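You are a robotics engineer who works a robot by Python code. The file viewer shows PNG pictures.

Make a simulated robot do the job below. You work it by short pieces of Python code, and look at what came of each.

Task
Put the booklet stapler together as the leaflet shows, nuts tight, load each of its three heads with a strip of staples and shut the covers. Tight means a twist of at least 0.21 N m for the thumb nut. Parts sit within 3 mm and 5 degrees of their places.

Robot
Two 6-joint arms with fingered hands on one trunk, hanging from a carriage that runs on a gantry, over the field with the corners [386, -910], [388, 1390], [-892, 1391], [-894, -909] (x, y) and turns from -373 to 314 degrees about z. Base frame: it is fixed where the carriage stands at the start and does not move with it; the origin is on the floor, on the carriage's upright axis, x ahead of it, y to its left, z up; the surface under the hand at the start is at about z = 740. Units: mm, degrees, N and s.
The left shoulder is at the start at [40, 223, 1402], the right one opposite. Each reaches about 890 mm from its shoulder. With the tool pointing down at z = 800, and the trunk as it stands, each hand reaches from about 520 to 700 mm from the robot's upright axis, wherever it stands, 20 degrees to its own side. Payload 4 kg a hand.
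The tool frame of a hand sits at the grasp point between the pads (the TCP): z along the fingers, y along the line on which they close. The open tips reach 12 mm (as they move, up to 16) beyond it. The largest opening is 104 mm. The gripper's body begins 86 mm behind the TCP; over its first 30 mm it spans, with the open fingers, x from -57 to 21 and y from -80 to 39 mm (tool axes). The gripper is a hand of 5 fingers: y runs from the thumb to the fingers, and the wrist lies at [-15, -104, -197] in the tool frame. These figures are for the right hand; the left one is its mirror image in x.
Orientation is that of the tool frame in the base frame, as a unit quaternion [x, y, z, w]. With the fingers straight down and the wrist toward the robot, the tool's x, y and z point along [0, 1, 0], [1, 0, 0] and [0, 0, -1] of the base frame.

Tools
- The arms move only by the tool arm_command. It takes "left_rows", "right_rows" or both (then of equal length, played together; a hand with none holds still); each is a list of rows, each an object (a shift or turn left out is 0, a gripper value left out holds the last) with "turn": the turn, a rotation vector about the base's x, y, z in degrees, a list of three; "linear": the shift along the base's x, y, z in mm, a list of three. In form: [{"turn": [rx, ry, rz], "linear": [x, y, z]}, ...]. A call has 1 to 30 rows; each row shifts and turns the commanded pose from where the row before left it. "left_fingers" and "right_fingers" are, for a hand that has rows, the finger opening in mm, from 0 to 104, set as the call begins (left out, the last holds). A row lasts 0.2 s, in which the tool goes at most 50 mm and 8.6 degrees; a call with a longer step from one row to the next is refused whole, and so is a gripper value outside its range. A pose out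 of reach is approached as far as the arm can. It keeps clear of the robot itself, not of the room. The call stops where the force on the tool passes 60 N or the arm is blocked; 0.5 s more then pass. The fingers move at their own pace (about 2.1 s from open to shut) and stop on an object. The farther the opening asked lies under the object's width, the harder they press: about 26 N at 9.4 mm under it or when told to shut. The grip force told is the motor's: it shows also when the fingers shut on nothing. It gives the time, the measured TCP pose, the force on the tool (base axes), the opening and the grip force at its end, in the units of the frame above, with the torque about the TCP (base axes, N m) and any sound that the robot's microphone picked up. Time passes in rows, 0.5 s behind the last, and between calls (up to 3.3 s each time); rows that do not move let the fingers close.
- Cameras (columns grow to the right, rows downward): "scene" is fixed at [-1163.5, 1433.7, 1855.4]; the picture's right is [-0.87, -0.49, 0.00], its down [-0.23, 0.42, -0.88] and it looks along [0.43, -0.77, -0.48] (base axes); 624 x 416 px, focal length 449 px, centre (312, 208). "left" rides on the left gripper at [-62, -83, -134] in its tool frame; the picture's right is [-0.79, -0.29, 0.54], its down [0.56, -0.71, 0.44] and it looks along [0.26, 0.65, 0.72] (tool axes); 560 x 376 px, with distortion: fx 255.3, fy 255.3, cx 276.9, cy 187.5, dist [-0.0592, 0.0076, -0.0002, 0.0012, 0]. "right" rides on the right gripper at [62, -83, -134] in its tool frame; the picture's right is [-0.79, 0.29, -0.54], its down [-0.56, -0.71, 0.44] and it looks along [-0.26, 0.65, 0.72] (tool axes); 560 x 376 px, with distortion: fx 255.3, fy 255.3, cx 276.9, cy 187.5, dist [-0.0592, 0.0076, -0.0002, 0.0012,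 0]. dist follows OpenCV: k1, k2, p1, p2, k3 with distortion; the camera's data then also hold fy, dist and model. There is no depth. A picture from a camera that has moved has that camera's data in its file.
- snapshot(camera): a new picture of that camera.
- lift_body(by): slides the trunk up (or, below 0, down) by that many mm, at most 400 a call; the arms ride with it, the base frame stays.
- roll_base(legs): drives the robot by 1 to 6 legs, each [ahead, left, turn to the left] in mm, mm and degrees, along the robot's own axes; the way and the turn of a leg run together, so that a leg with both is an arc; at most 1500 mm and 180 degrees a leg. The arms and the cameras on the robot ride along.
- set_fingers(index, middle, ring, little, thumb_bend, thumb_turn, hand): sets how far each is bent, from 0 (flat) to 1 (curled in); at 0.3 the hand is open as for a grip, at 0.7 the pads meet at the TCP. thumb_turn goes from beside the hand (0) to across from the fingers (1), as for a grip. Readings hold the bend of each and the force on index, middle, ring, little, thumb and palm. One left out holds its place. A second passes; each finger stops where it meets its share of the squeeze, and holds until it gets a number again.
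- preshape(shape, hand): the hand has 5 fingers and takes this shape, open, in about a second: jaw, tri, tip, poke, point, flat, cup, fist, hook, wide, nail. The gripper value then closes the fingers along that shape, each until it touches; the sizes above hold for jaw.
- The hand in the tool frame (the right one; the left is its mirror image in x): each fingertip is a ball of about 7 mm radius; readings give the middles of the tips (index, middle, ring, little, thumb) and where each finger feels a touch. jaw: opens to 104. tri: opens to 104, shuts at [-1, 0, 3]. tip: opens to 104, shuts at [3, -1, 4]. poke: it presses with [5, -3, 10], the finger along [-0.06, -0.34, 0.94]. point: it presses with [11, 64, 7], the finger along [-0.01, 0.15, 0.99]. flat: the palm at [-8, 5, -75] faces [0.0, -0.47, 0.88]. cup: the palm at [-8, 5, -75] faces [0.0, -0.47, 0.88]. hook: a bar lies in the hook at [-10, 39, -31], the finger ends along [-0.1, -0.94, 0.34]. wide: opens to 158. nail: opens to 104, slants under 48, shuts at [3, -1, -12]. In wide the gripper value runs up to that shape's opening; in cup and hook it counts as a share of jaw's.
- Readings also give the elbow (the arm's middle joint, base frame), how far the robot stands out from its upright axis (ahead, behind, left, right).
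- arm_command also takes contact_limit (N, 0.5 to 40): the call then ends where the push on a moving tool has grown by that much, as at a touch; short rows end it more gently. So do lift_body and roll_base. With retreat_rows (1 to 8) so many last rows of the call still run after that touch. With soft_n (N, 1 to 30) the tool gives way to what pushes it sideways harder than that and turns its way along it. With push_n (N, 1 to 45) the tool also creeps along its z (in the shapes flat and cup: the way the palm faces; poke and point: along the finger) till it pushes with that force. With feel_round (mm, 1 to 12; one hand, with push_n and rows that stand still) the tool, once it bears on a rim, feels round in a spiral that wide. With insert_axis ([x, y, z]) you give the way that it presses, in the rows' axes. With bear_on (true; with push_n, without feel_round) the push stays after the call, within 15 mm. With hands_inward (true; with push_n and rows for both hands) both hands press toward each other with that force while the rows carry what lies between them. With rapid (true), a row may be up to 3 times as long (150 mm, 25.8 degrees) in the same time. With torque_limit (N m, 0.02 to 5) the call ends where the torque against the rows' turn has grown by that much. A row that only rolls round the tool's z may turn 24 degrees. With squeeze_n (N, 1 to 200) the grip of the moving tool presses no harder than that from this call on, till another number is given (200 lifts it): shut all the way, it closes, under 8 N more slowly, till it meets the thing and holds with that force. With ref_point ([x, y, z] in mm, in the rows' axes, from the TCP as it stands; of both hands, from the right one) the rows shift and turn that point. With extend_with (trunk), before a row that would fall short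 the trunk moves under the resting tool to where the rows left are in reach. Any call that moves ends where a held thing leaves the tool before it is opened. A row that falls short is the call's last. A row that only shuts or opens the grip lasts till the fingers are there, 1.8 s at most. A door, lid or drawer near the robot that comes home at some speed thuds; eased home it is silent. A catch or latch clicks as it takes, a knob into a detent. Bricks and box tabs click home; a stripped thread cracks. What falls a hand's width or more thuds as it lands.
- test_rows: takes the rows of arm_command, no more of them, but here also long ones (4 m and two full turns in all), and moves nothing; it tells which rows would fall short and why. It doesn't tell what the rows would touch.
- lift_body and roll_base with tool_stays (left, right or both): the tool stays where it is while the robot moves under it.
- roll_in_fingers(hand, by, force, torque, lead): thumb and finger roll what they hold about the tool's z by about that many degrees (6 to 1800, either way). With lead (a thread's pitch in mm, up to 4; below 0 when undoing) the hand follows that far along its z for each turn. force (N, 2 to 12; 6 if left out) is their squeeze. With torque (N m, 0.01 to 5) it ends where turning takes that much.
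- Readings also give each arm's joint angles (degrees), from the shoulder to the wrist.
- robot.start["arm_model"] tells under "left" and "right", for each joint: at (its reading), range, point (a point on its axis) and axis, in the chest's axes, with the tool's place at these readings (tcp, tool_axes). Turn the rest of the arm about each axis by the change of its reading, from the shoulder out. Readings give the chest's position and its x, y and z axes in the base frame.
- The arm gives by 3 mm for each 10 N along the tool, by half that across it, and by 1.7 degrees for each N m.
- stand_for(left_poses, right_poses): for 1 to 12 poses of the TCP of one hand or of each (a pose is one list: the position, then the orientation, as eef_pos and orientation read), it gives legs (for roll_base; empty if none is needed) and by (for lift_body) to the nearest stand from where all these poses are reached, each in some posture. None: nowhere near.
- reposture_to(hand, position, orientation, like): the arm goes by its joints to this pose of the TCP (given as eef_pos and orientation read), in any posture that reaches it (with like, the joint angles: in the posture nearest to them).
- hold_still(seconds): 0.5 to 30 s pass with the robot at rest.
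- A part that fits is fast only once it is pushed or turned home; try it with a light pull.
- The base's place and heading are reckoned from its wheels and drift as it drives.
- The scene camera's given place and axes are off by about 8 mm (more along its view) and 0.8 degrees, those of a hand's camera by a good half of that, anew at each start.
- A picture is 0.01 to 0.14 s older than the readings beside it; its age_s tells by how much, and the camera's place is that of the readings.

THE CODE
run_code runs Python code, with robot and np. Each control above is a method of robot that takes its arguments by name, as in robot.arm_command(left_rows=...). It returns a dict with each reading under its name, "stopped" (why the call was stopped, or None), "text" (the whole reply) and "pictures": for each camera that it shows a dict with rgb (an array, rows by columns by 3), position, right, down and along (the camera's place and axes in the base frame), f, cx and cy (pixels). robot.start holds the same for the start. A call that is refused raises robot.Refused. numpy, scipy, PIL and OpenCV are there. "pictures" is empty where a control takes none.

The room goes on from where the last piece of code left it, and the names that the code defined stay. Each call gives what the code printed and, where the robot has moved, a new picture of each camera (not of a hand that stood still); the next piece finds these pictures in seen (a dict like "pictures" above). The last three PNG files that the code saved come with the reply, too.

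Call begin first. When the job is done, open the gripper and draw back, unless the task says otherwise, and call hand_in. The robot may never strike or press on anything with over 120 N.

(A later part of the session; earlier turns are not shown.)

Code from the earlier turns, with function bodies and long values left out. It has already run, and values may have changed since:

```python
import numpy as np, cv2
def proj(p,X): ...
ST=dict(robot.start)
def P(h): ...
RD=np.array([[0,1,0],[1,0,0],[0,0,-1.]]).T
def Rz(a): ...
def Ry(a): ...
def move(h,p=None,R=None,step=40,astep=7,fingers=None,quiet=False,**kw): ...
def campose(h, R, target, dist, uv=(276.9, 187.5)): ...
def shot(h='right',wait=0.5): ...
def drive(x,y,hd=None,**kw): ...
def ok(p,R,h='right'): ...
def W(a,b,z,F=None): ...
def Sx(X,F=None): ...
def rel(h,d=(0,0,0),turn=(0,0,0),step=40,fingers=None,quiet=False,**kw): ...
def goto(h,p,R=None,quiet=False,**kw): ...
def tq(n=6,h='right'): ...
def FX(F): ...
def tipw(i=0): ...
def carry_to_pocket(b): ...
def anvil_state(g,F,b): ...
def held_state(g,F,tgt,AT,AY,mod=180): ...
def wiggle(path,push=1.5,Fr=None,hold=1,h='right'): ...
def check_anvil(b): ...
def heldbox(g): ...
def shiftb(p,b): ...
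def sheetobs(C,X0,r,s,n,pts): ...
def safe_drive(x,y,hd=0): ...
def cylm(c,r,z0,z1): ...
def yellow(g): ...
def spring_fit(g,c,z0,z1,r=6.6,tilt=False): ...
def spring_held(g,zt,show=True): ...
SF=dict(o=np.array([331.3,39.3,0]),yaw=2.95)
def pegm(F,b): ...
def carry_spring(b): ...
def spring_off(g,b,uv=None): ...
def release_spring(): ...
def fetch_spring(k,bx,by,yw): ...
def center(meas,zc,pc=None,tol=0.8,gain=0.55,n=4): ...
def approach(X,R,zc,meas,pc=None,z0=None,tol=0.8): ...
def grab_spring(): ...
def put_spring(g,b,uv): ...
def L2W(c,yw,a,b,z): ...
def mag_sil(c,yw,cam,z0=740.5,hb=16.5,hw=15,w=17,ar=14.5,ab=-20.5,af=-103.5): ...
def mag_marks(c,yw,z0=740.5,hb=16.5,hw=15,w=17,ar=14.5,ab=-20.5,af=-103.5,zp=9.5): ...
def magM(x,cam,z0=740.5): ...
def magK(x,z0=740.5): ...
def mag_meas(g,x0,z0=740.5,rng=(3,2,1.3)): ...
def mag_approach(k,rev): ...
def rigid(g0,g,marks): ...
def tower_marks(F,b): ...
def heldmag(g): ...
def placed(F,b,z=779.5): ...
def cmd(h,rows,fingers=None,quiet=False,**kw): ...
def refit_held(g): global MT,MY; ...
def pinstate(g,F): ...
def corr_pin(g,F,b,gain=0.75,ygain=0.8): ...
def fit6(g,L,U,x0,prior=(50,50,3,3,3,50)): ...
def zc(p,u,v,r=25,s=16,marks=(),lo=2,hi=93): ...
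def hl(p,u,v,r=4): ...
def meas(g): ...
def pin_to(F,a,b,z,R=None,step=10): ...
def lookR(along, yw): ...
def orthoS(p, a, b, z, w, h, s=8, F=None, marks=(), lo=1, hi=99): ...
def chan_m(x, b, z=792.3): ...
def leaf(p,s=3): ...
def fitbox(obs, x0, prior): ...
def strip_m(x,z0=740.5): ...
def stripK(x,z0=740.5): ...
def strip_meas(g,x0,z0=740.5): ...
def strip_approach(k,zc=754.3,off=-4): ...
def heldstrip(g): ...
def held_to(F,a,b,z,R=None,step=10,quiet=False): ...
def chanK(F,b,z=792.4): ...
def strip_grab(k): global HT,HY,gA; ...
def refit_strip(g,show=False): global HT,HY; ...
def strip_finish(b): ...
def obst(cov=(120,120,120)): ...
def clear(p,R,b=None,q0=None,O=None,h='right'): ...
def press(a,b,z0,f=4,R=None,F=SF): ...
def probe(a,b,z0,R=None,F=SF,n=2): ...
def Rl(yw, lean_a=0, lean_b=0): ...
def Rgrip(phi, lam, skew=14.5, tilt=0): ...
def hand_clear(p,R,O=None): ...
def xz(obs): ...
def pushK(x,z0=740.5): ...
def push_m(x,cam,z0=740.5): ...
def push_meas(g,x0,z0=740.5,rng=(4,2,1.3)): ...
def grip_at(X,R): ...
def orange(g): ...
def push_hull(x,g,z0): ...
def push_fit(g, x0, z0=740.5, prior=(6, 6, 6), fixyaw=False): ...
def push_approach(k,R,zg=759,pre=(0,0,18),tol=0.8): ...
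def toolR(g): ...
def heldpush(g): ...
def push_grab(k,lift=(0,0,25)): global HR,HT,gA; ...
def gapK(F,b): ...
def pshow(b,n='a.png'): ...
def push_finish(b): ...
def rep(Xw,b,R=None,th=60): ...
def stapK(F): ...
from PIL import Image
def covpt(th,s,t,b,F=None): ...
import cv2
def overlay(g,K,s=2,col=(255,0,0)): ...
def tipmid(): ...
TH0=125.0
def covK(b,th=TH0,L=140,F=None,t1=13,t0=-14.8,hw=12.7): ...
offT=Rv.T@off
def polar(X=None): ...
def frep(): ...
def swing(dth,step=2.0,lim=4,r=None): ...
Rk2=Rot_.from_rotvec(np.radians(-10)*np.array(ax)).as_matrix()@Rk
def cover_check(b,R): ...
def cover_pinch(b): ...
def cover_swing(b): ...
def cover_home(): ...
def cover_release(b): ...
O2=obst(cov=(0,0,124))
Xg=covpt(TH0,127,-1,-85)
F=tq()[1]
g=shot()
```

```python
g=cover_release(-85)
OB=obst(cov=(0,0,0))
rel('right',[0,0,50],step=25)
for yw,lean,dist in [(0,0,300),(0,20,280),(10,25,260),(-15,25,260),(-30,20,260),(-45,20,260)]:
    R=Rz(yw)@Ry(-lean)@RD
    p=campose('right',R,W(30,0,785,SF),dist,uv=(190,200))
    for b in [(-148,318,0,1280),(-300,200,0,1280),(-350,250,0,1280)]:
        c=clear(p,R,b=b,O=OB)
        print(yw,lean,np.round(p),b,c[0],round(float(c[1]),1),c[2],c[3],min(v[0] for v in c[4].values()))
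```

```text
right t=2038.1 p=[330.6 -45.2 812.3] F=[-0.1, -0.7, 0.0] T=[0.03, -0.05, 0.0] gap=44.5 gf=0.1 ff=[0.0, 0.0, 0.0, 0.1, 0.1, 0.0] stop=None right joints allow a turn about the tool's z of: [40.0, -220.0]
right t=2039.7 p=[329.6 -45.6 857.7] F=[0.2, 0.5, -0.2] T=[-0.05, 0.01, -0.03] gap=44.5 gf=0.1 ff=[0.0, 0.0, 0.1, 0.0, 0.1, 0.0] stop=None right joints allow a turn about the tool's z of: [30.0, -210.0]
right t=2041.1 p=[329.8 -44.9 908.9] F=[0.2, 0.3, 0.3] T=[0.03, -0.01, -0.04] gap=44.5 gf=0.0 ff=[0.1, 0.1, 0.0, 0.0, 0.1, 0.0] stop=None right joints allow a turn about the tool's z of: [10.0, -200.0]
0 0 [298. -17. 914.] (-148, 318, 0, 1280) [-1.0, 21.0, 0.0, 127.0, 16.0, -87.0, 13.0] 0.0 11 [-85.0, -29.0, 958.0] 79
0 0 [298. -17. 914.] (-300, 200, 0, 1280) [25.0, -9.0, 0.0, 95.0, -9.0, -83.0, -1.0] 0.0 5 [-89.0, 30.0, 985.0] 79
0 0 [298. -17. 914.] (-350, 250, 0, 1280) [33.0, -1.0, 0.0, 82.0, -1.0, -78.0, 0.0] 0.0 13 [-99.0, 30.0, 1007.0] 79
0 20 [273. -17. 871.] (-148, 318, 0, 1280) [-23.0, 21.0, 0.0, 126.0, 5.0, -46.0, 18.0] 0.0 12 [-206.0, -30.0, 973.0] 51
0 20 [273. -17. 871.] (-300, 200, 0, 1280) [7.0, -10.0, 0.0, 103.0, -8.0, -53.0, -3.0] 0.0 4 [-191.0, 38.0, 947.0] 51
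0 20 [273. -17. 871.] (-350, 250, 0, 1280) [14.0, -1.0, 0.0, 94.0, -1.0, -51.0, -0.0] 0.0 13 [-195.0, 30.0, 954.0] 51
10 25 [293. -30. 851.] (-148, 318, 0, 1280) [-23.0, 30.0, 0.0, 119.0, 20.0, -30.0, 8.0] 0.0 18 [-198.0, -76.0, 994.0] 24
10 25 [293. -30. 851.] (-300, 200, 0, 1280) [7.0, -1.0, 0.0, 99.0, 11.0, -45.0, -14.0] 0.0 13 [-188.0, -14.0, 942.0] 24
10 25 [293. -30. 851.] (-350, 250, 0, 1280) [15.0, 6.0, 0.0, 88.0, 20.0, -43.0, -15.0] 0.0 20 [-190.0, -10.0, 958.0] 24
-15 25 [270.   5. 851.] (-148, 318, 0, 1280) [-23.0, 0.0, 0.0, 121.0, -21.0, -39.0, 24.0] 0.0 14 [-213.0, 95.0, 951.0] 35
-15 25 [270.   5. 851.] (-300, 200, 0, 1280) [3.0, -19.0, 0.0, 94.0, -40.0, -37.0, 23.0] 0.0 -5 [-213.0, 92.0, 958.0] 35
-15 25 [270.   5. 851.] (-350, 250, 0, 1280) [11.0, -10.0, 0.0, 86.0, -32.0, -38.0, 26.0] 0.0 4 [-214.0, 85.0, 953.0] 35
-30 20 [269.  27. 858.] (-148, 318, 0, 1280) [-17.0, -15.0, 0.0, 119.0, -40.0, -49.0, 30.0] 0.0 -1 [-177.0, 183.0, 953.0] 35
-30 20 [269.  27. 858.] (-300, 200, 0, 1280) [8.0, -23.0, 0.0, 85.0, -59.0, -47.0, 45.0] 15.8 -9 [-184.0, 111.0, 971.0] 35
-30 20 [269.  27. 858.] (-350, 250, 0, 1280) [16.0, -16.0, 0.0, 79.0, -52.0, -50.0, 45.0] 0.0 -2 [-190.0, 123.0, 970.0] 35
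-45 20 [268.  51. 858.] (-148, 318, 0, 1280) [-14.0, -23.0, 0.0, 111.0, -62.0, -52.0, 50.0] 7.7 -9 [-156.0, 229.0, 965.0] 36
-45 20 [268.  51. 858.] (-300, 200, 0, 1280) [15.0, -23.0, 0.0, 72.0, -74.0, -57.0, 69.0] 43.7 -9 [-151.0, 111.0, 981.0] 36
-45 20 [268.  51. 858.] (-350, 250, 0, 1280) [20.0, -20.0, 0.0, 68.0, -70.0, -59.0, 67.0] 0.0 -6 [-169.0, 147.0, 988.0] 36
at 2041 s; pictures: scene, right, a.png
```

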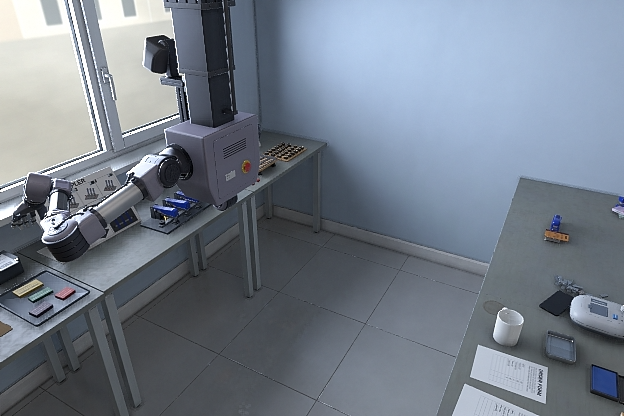

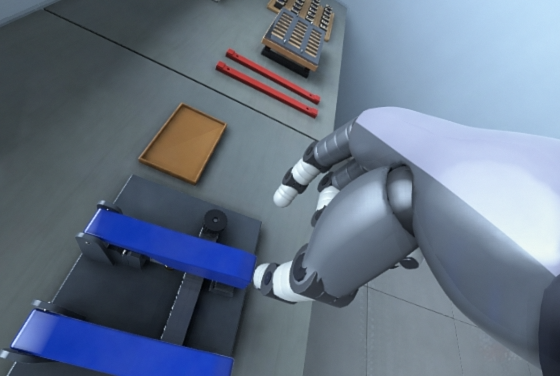

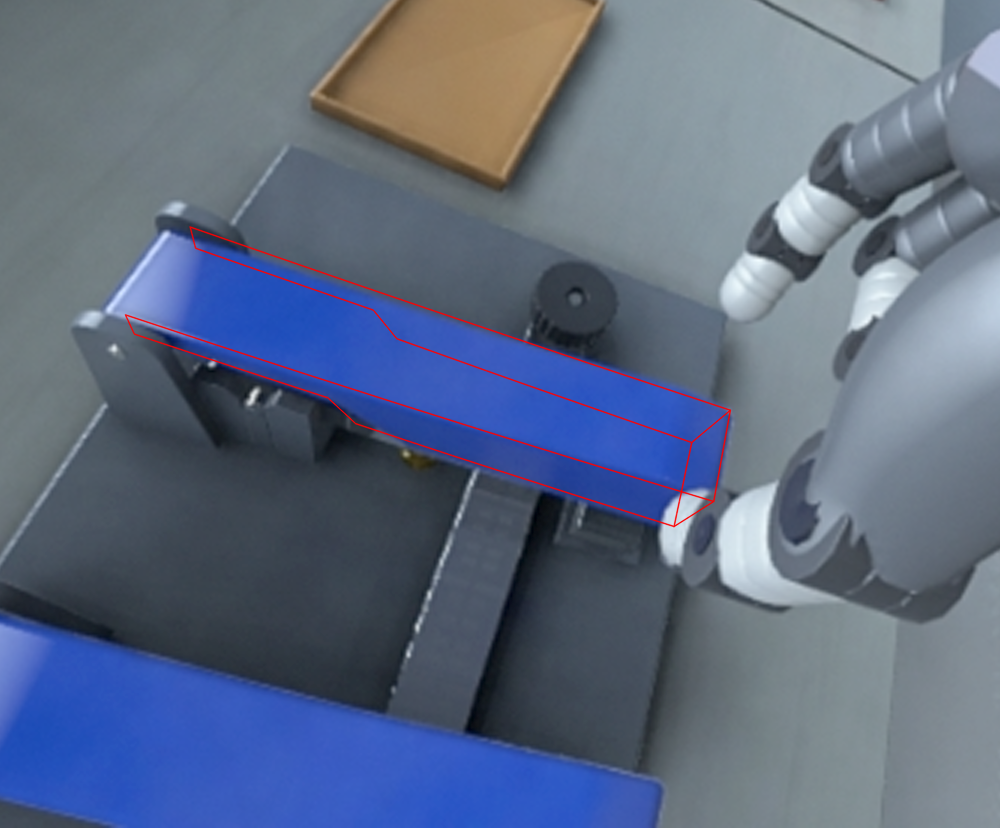

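```python
drive(-370,290,0)
R=Rz(0)@Ry(-20)@RD
move('right',[150,-10,900],Rz(-40)@Ry(-10)@RD)
move('right',[190,0,890],R)
p=campose('right',R,W(30,0,785,SF),300,uv=(190,200)); print(p,clear(p,R,O=OB))
goto('right',p,R)
f1=shot()
Image.fromarray(overlay(f1,[],s=3)).save('a.png')
```

```text
base [-360.5   288.2    -0.47] R [117.3 -72.3 907.9] L [ 106.7  706.7 1046.4] None 
right t=2045.2 p=[143.5 -20.7 901.8] F=[0.2, 0.5, -0.5] T=[-0.06, 0.0, 0.01] gap=44.5 gf=0.0 ff=[0.0, 0.0, 0.1, 0.1, 0.0, 0.0] stop=None err [ -6.5 -10.7   1.8] 10.4 right hand out of reach, approached as far as the arm can: row 8 (row 8: the arm would meet the robot's body; short by 5.0 mm and 4.0 degrees) | right joints allow a turn about the tool's z of: [0.0, -150.0]
right t=2047.2 p=[191.   -0.4 889.4] F=[-1.2, -0.3, -0.4] T=[0.0, 0.01, -0.03] gap=44.5 gf=0.0 ff=[0.0, 0.0, 0.1, 0.1, 0.0, 0.0] stop=None err [ 1.  -0.4 -0.6] 0.3 right joints allow a turn about the tool's z of: [50.0, -120.0]
[258.07 -16.78 884.35] ([15.0, 5.0, 0.0, 96.0, 5.0, -53.0, 0.0], np.float64(0.0), 19, [-208.0, 33.0, 956.0], {'covL': (130, 'h0'), 'covC': (72, 'h0'), 'covR': (69, 'h0'), 'leaf': (325, 'h0')})
right t=2048.9 p=[255.6 -16.6 884.7] F=[-0.1, -0.6, 0.4] T=[-0.02, 0.0, 0.01] gap=44.5 gf=0.0 ff=[0.1, 0.0, 0.0, 0.0, 0.1, 0.1] stop=None err [-2.47  0.18  0.35] [-0.04  0.05 -0.25] []
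at 2049 s; pictures: scene, right, left, a.png
```

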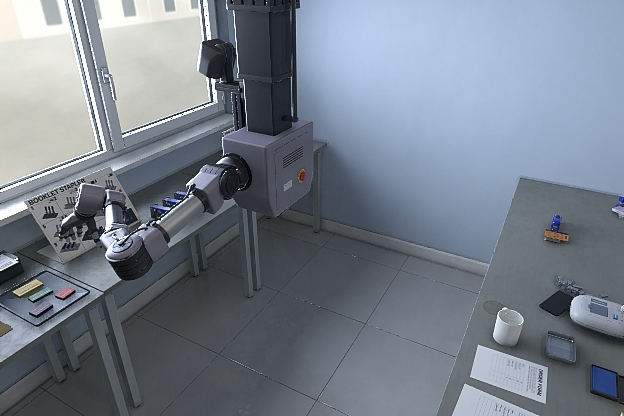

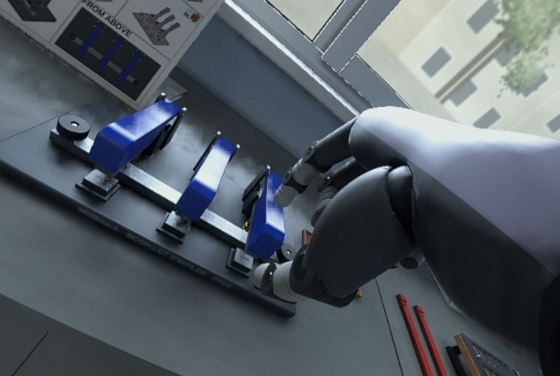

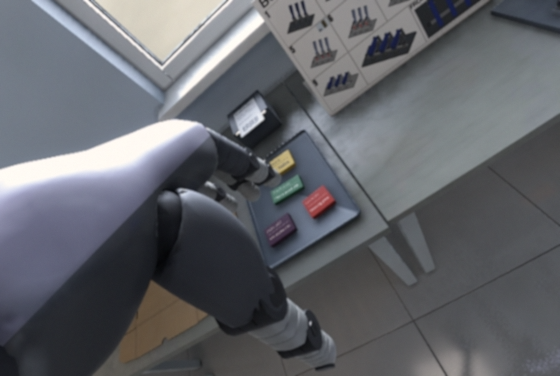

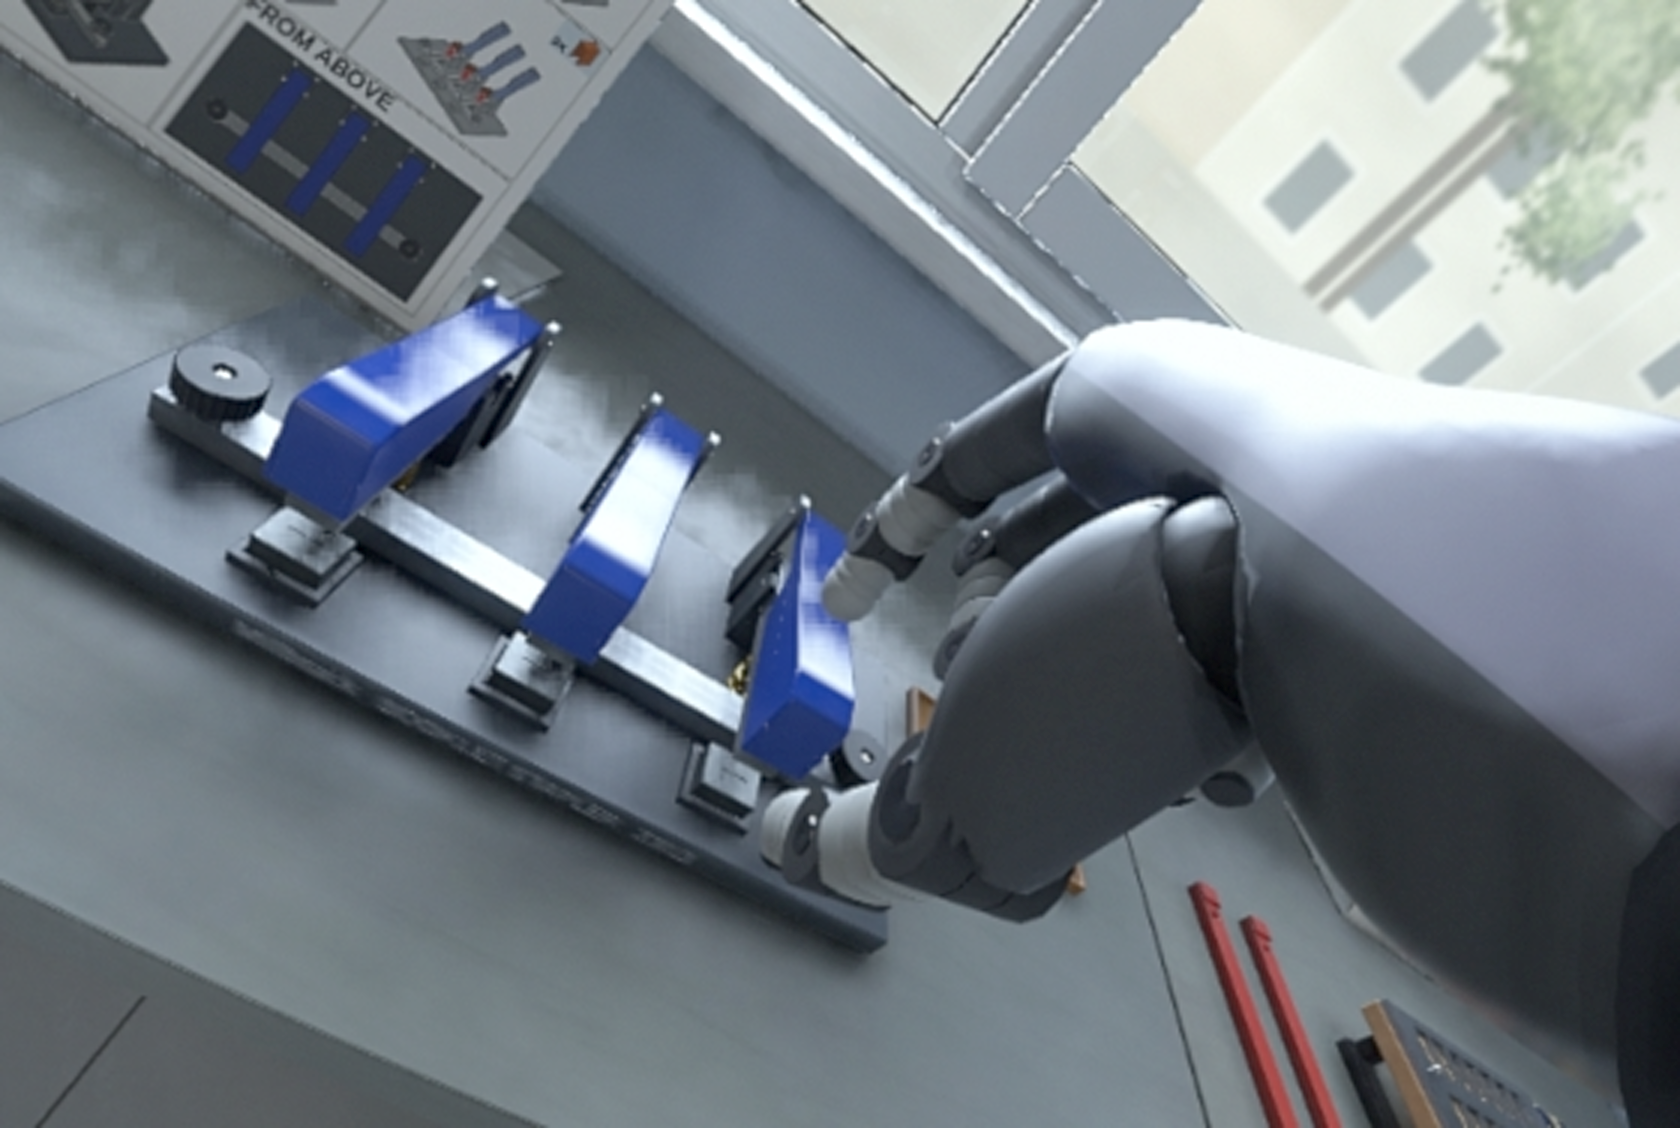

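```python
R=Rz(0)@Ry(-42)@RD
p=np.array([235,-30,815.]); print(clear(p,R,O=OB),ok(p,R))
goto('right',[235,-25,850],R)
goto('right',p,R)
f2=shot()
def face(g,a,s=5,b0=-180,b1=180,z0=735,z1=840):
    bb,zz=np.meshgrid(np.linspace(b1,b0,(b1-b0)*s),np.linspace(z1,z0,(z1-z0)*s))
    c,sn=np.cos(np.radians(SF['yaw'])),np.sin(np.radians(SF['yaw']))
    X=np.stack([SF['o'][0]+a*c-bb*sn,SF['o'][1]+a*sn+bb*c,zz],-1).reshape(-1,3)
    # coarse projection and interpolation
    gb,gz=np.meshgrid(np.linspace(b1,b0,73),np.linspace(z1,z0,22))
    uv=np.array([proj(g,W(a,x,y,SF))[:2] for x,y in zip(gb.ravel(),gz.ravel())]).reshape(22,73,2)
    from scipy.ndimage import map_coordinates as mc
    ii,jj=np.meshgrid(np.linspace(0,21,bb.shape[0]),np.linspace(0,72,bb.shape[1]),indexing='ij')
    U=mc(uv[...,0],[ii,jj],order=1).astype(np.float32);V=mc(uv[...,1],[ii,jj],order=1).astype(np.float32)
    im=cv2.remap(np.ascontiguousarray(g['rgb']),U,V,cv2.INTER_CUBIC)
    im=np.clip(255*(im/200.)**0.65,0,255).astype(np.uint8)
    for z in range(750,840,10):
        y=int((z1-z)*s); cv2.line(im,(0,y),(25,y),(255,255,0),1); cv2.putText(im,str(z),(28,y+4),0,0.4,(255,255,0),1)
    return im
Image.fromarray(face(f2,-13.5)).save('a.png')
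```

```text
([2.0, 6.0, 0.0, 86.0, 13.0, -9.0, -6.0], np.float64(0.0), -3, [-281.0, 26.0, 940.0], {'covL': (137, 'h0'), 'covC': (72, 'h0'), 'covR': (60, 'h0'), 'leaf': (331, 'h0')}) (False, [2.0, 6.0, 0.0, 86.0, 13.0, -9.0, -6.0], np.float64(0.0))
right t=2051.3 p=[235.  -24.2 850.9] F=[0.2, 0.1, -0.3] T=[-0.02, 0.0, 0.02] gap=44.5 gf=0.0 ff=[0.0, 0.1, 0.1, 0.0, 0.0, 0.0] stop=None err [0.  0.8 0.9] [-0.06  0.05  0.15] []
right t=2052.8 p=[235.7 -28.7 814.8] F=[-0.3, 0.0, 0.8] T=[-0.01, -0.01, 0.02] gap=44.5 gf=0.0 ff=[0.0, 0.1, 0.0, 0.0, 0.0, 0.1] stop=None err [ 0.7  1.3 -0.2] [ 0.34 -0.53 -0.22] []
at 2053 s; pictures: scene, right, a.png
```

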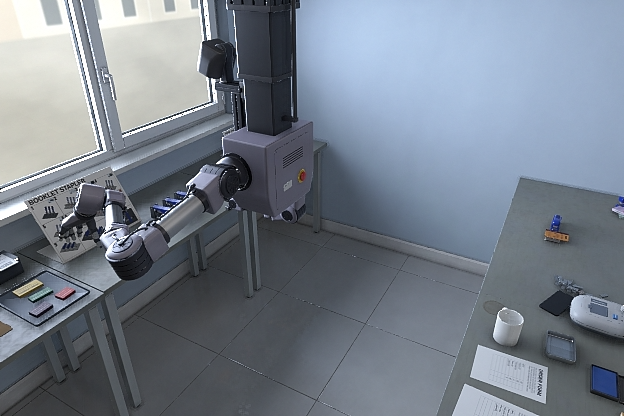

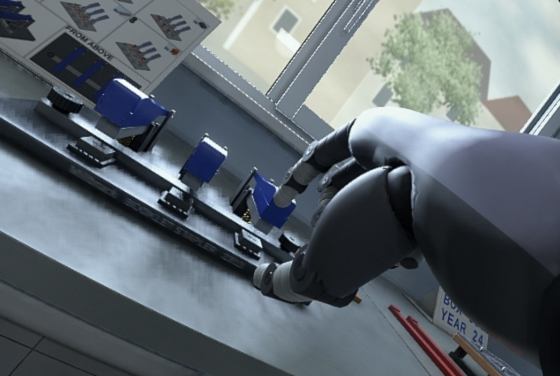

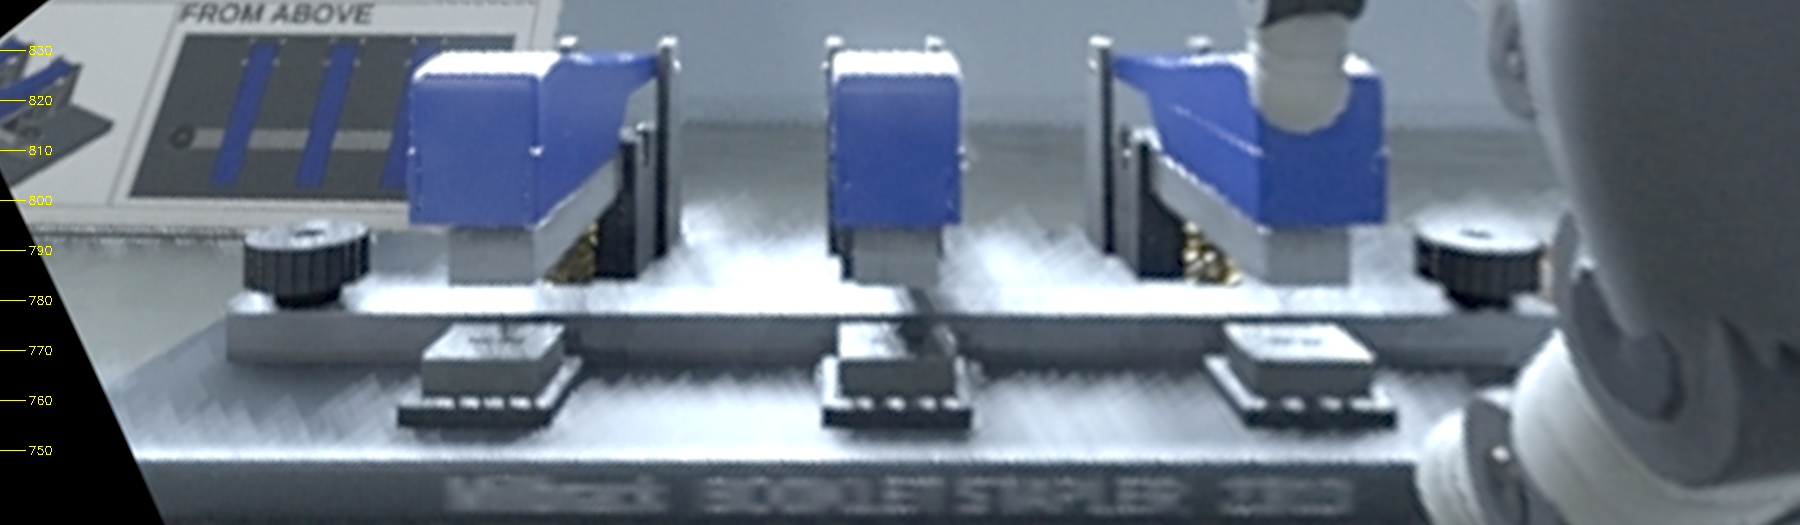

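```python
move('right',[200,-20,900],Rz(0)@Ry(-20)@RD,fingers=90)
move('right',[190,-20,980],Rz(0)@Ry(-12)@RD)
drive(-450,290,0)
f3=shot()
Image.fromarray(overlay(f3,[],s=3)).save('a.png')
print(P('right'),P('left'),ST['right_finger_gap'],ST['left_finger_gap'])
```

```text
right t=2054.8 p=[198.  -20.6 900.2] F=[-1.0, 0.0, 0.1] T=[0.0, 0.01, 0.0] gap=89.6 gf=0.0 ff=[0.0, 0.0, 0.0, 0.0, 0.1, 0.0] stop=None err [-2.  -0.6  0.2] 0.4 right joints allow a turn about the tool's z of: [130.0, -120.0]
right t=2055.9 p=[189.  -20.4 980. ] F=[0.4, 0.3, -0.3] T=[0.04, 0.01, 0.0] gap=89.6 gf=0.1 ff=[0.0, 0.1, 0.0, 0.1, 0.1, 0.0] stop=None err [-1.  -0.4  0. ] 0.4 right joints allow a turn about the tool's z of: [110.0, -90.0]
base [-449.7   289.4    -0.46] R [101.9 -18.2 977.8] L [  17.8  709.  1045.8] None 
[101.9 -18.2 977.8] [  17.9  709.  1045.9] 89.6 103.5
at 2058 s; pictures: scene, right, left, a.png
```

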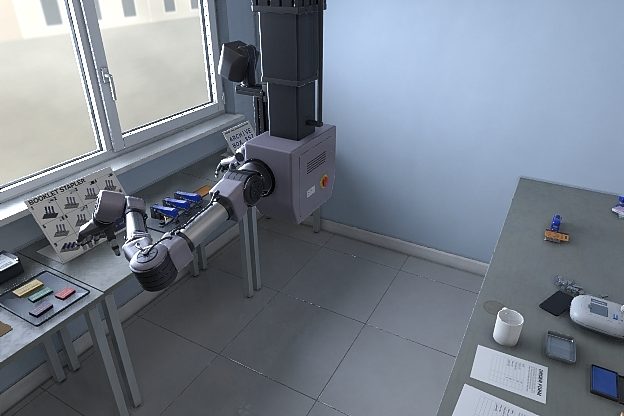

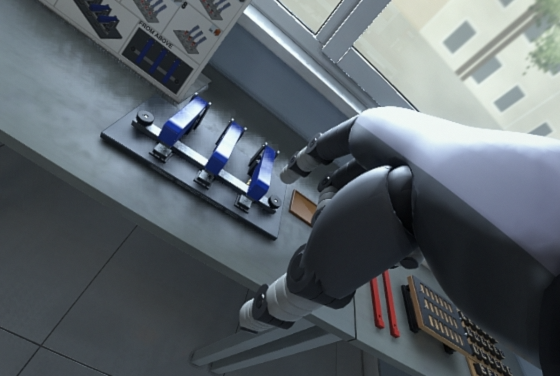

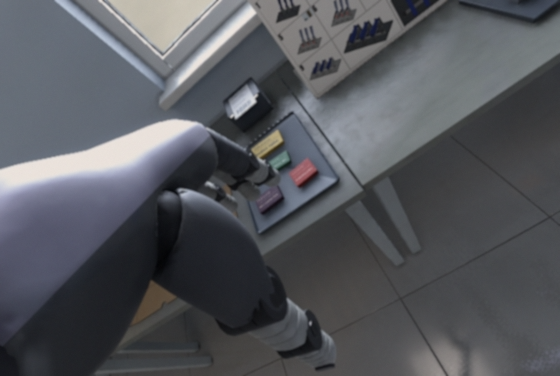

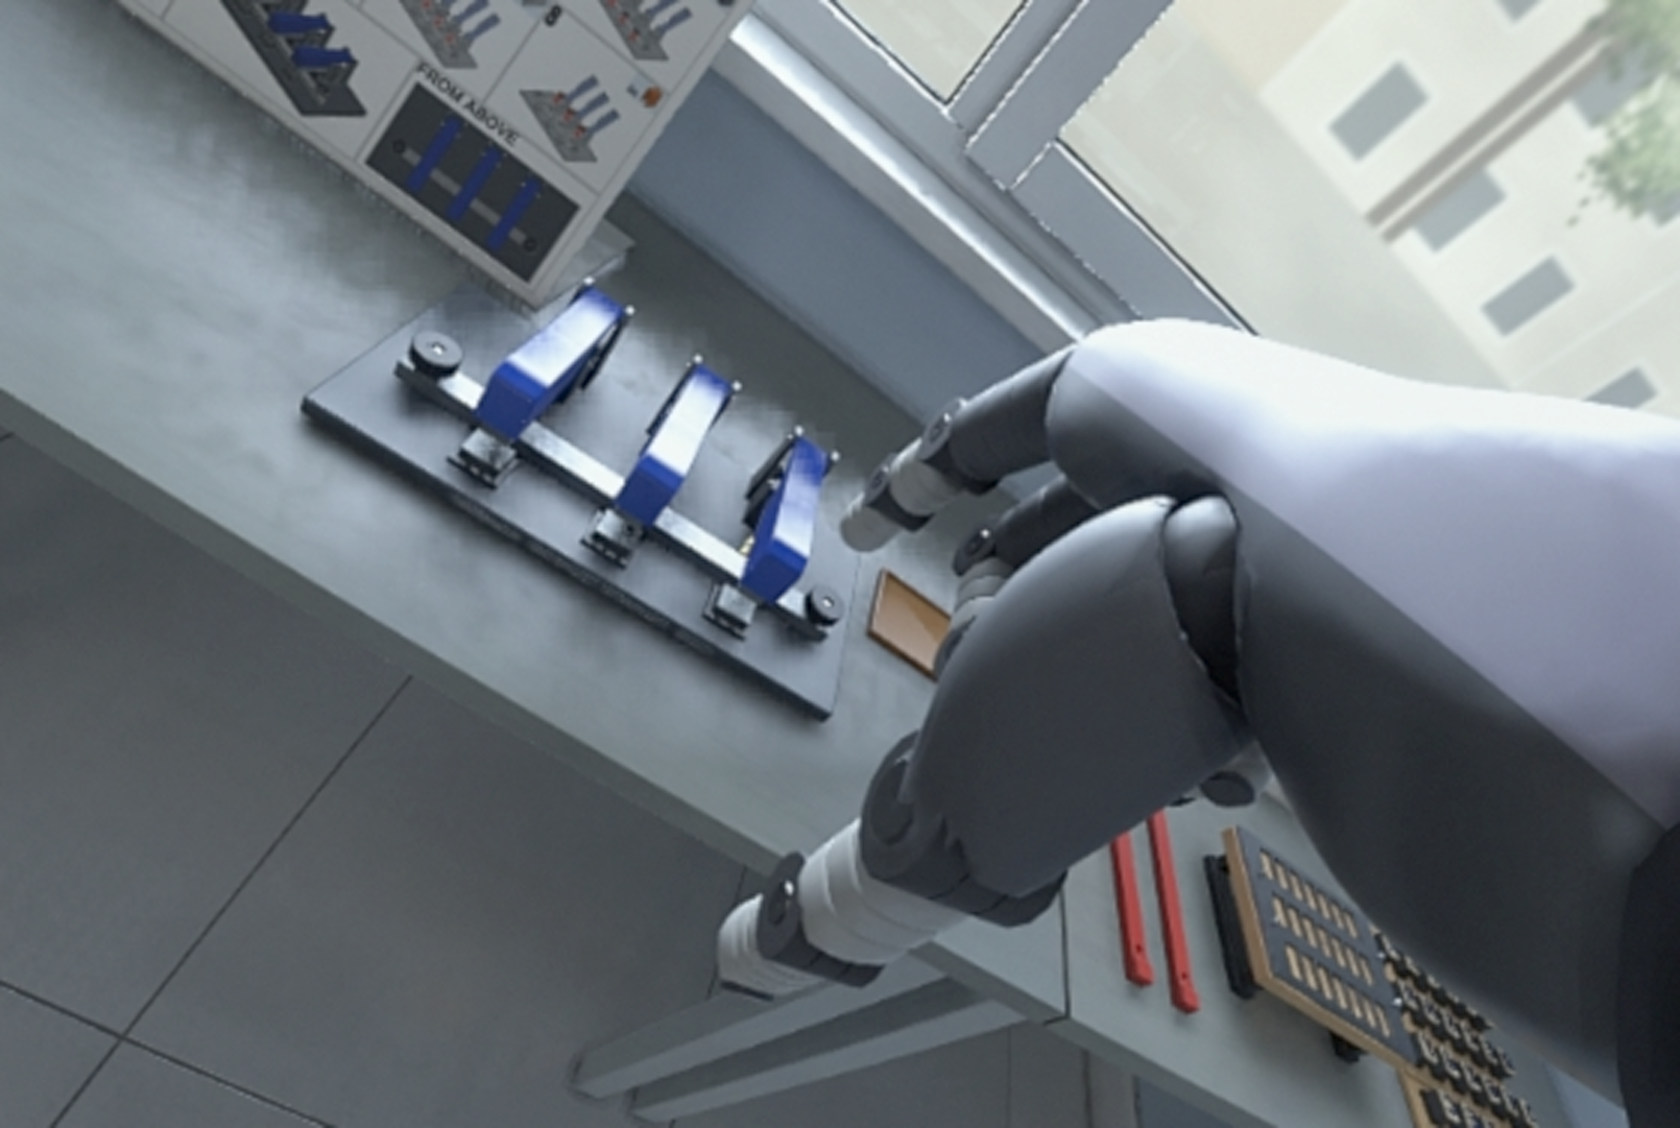

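Request:
hand_in()

```text
Handed in.
```

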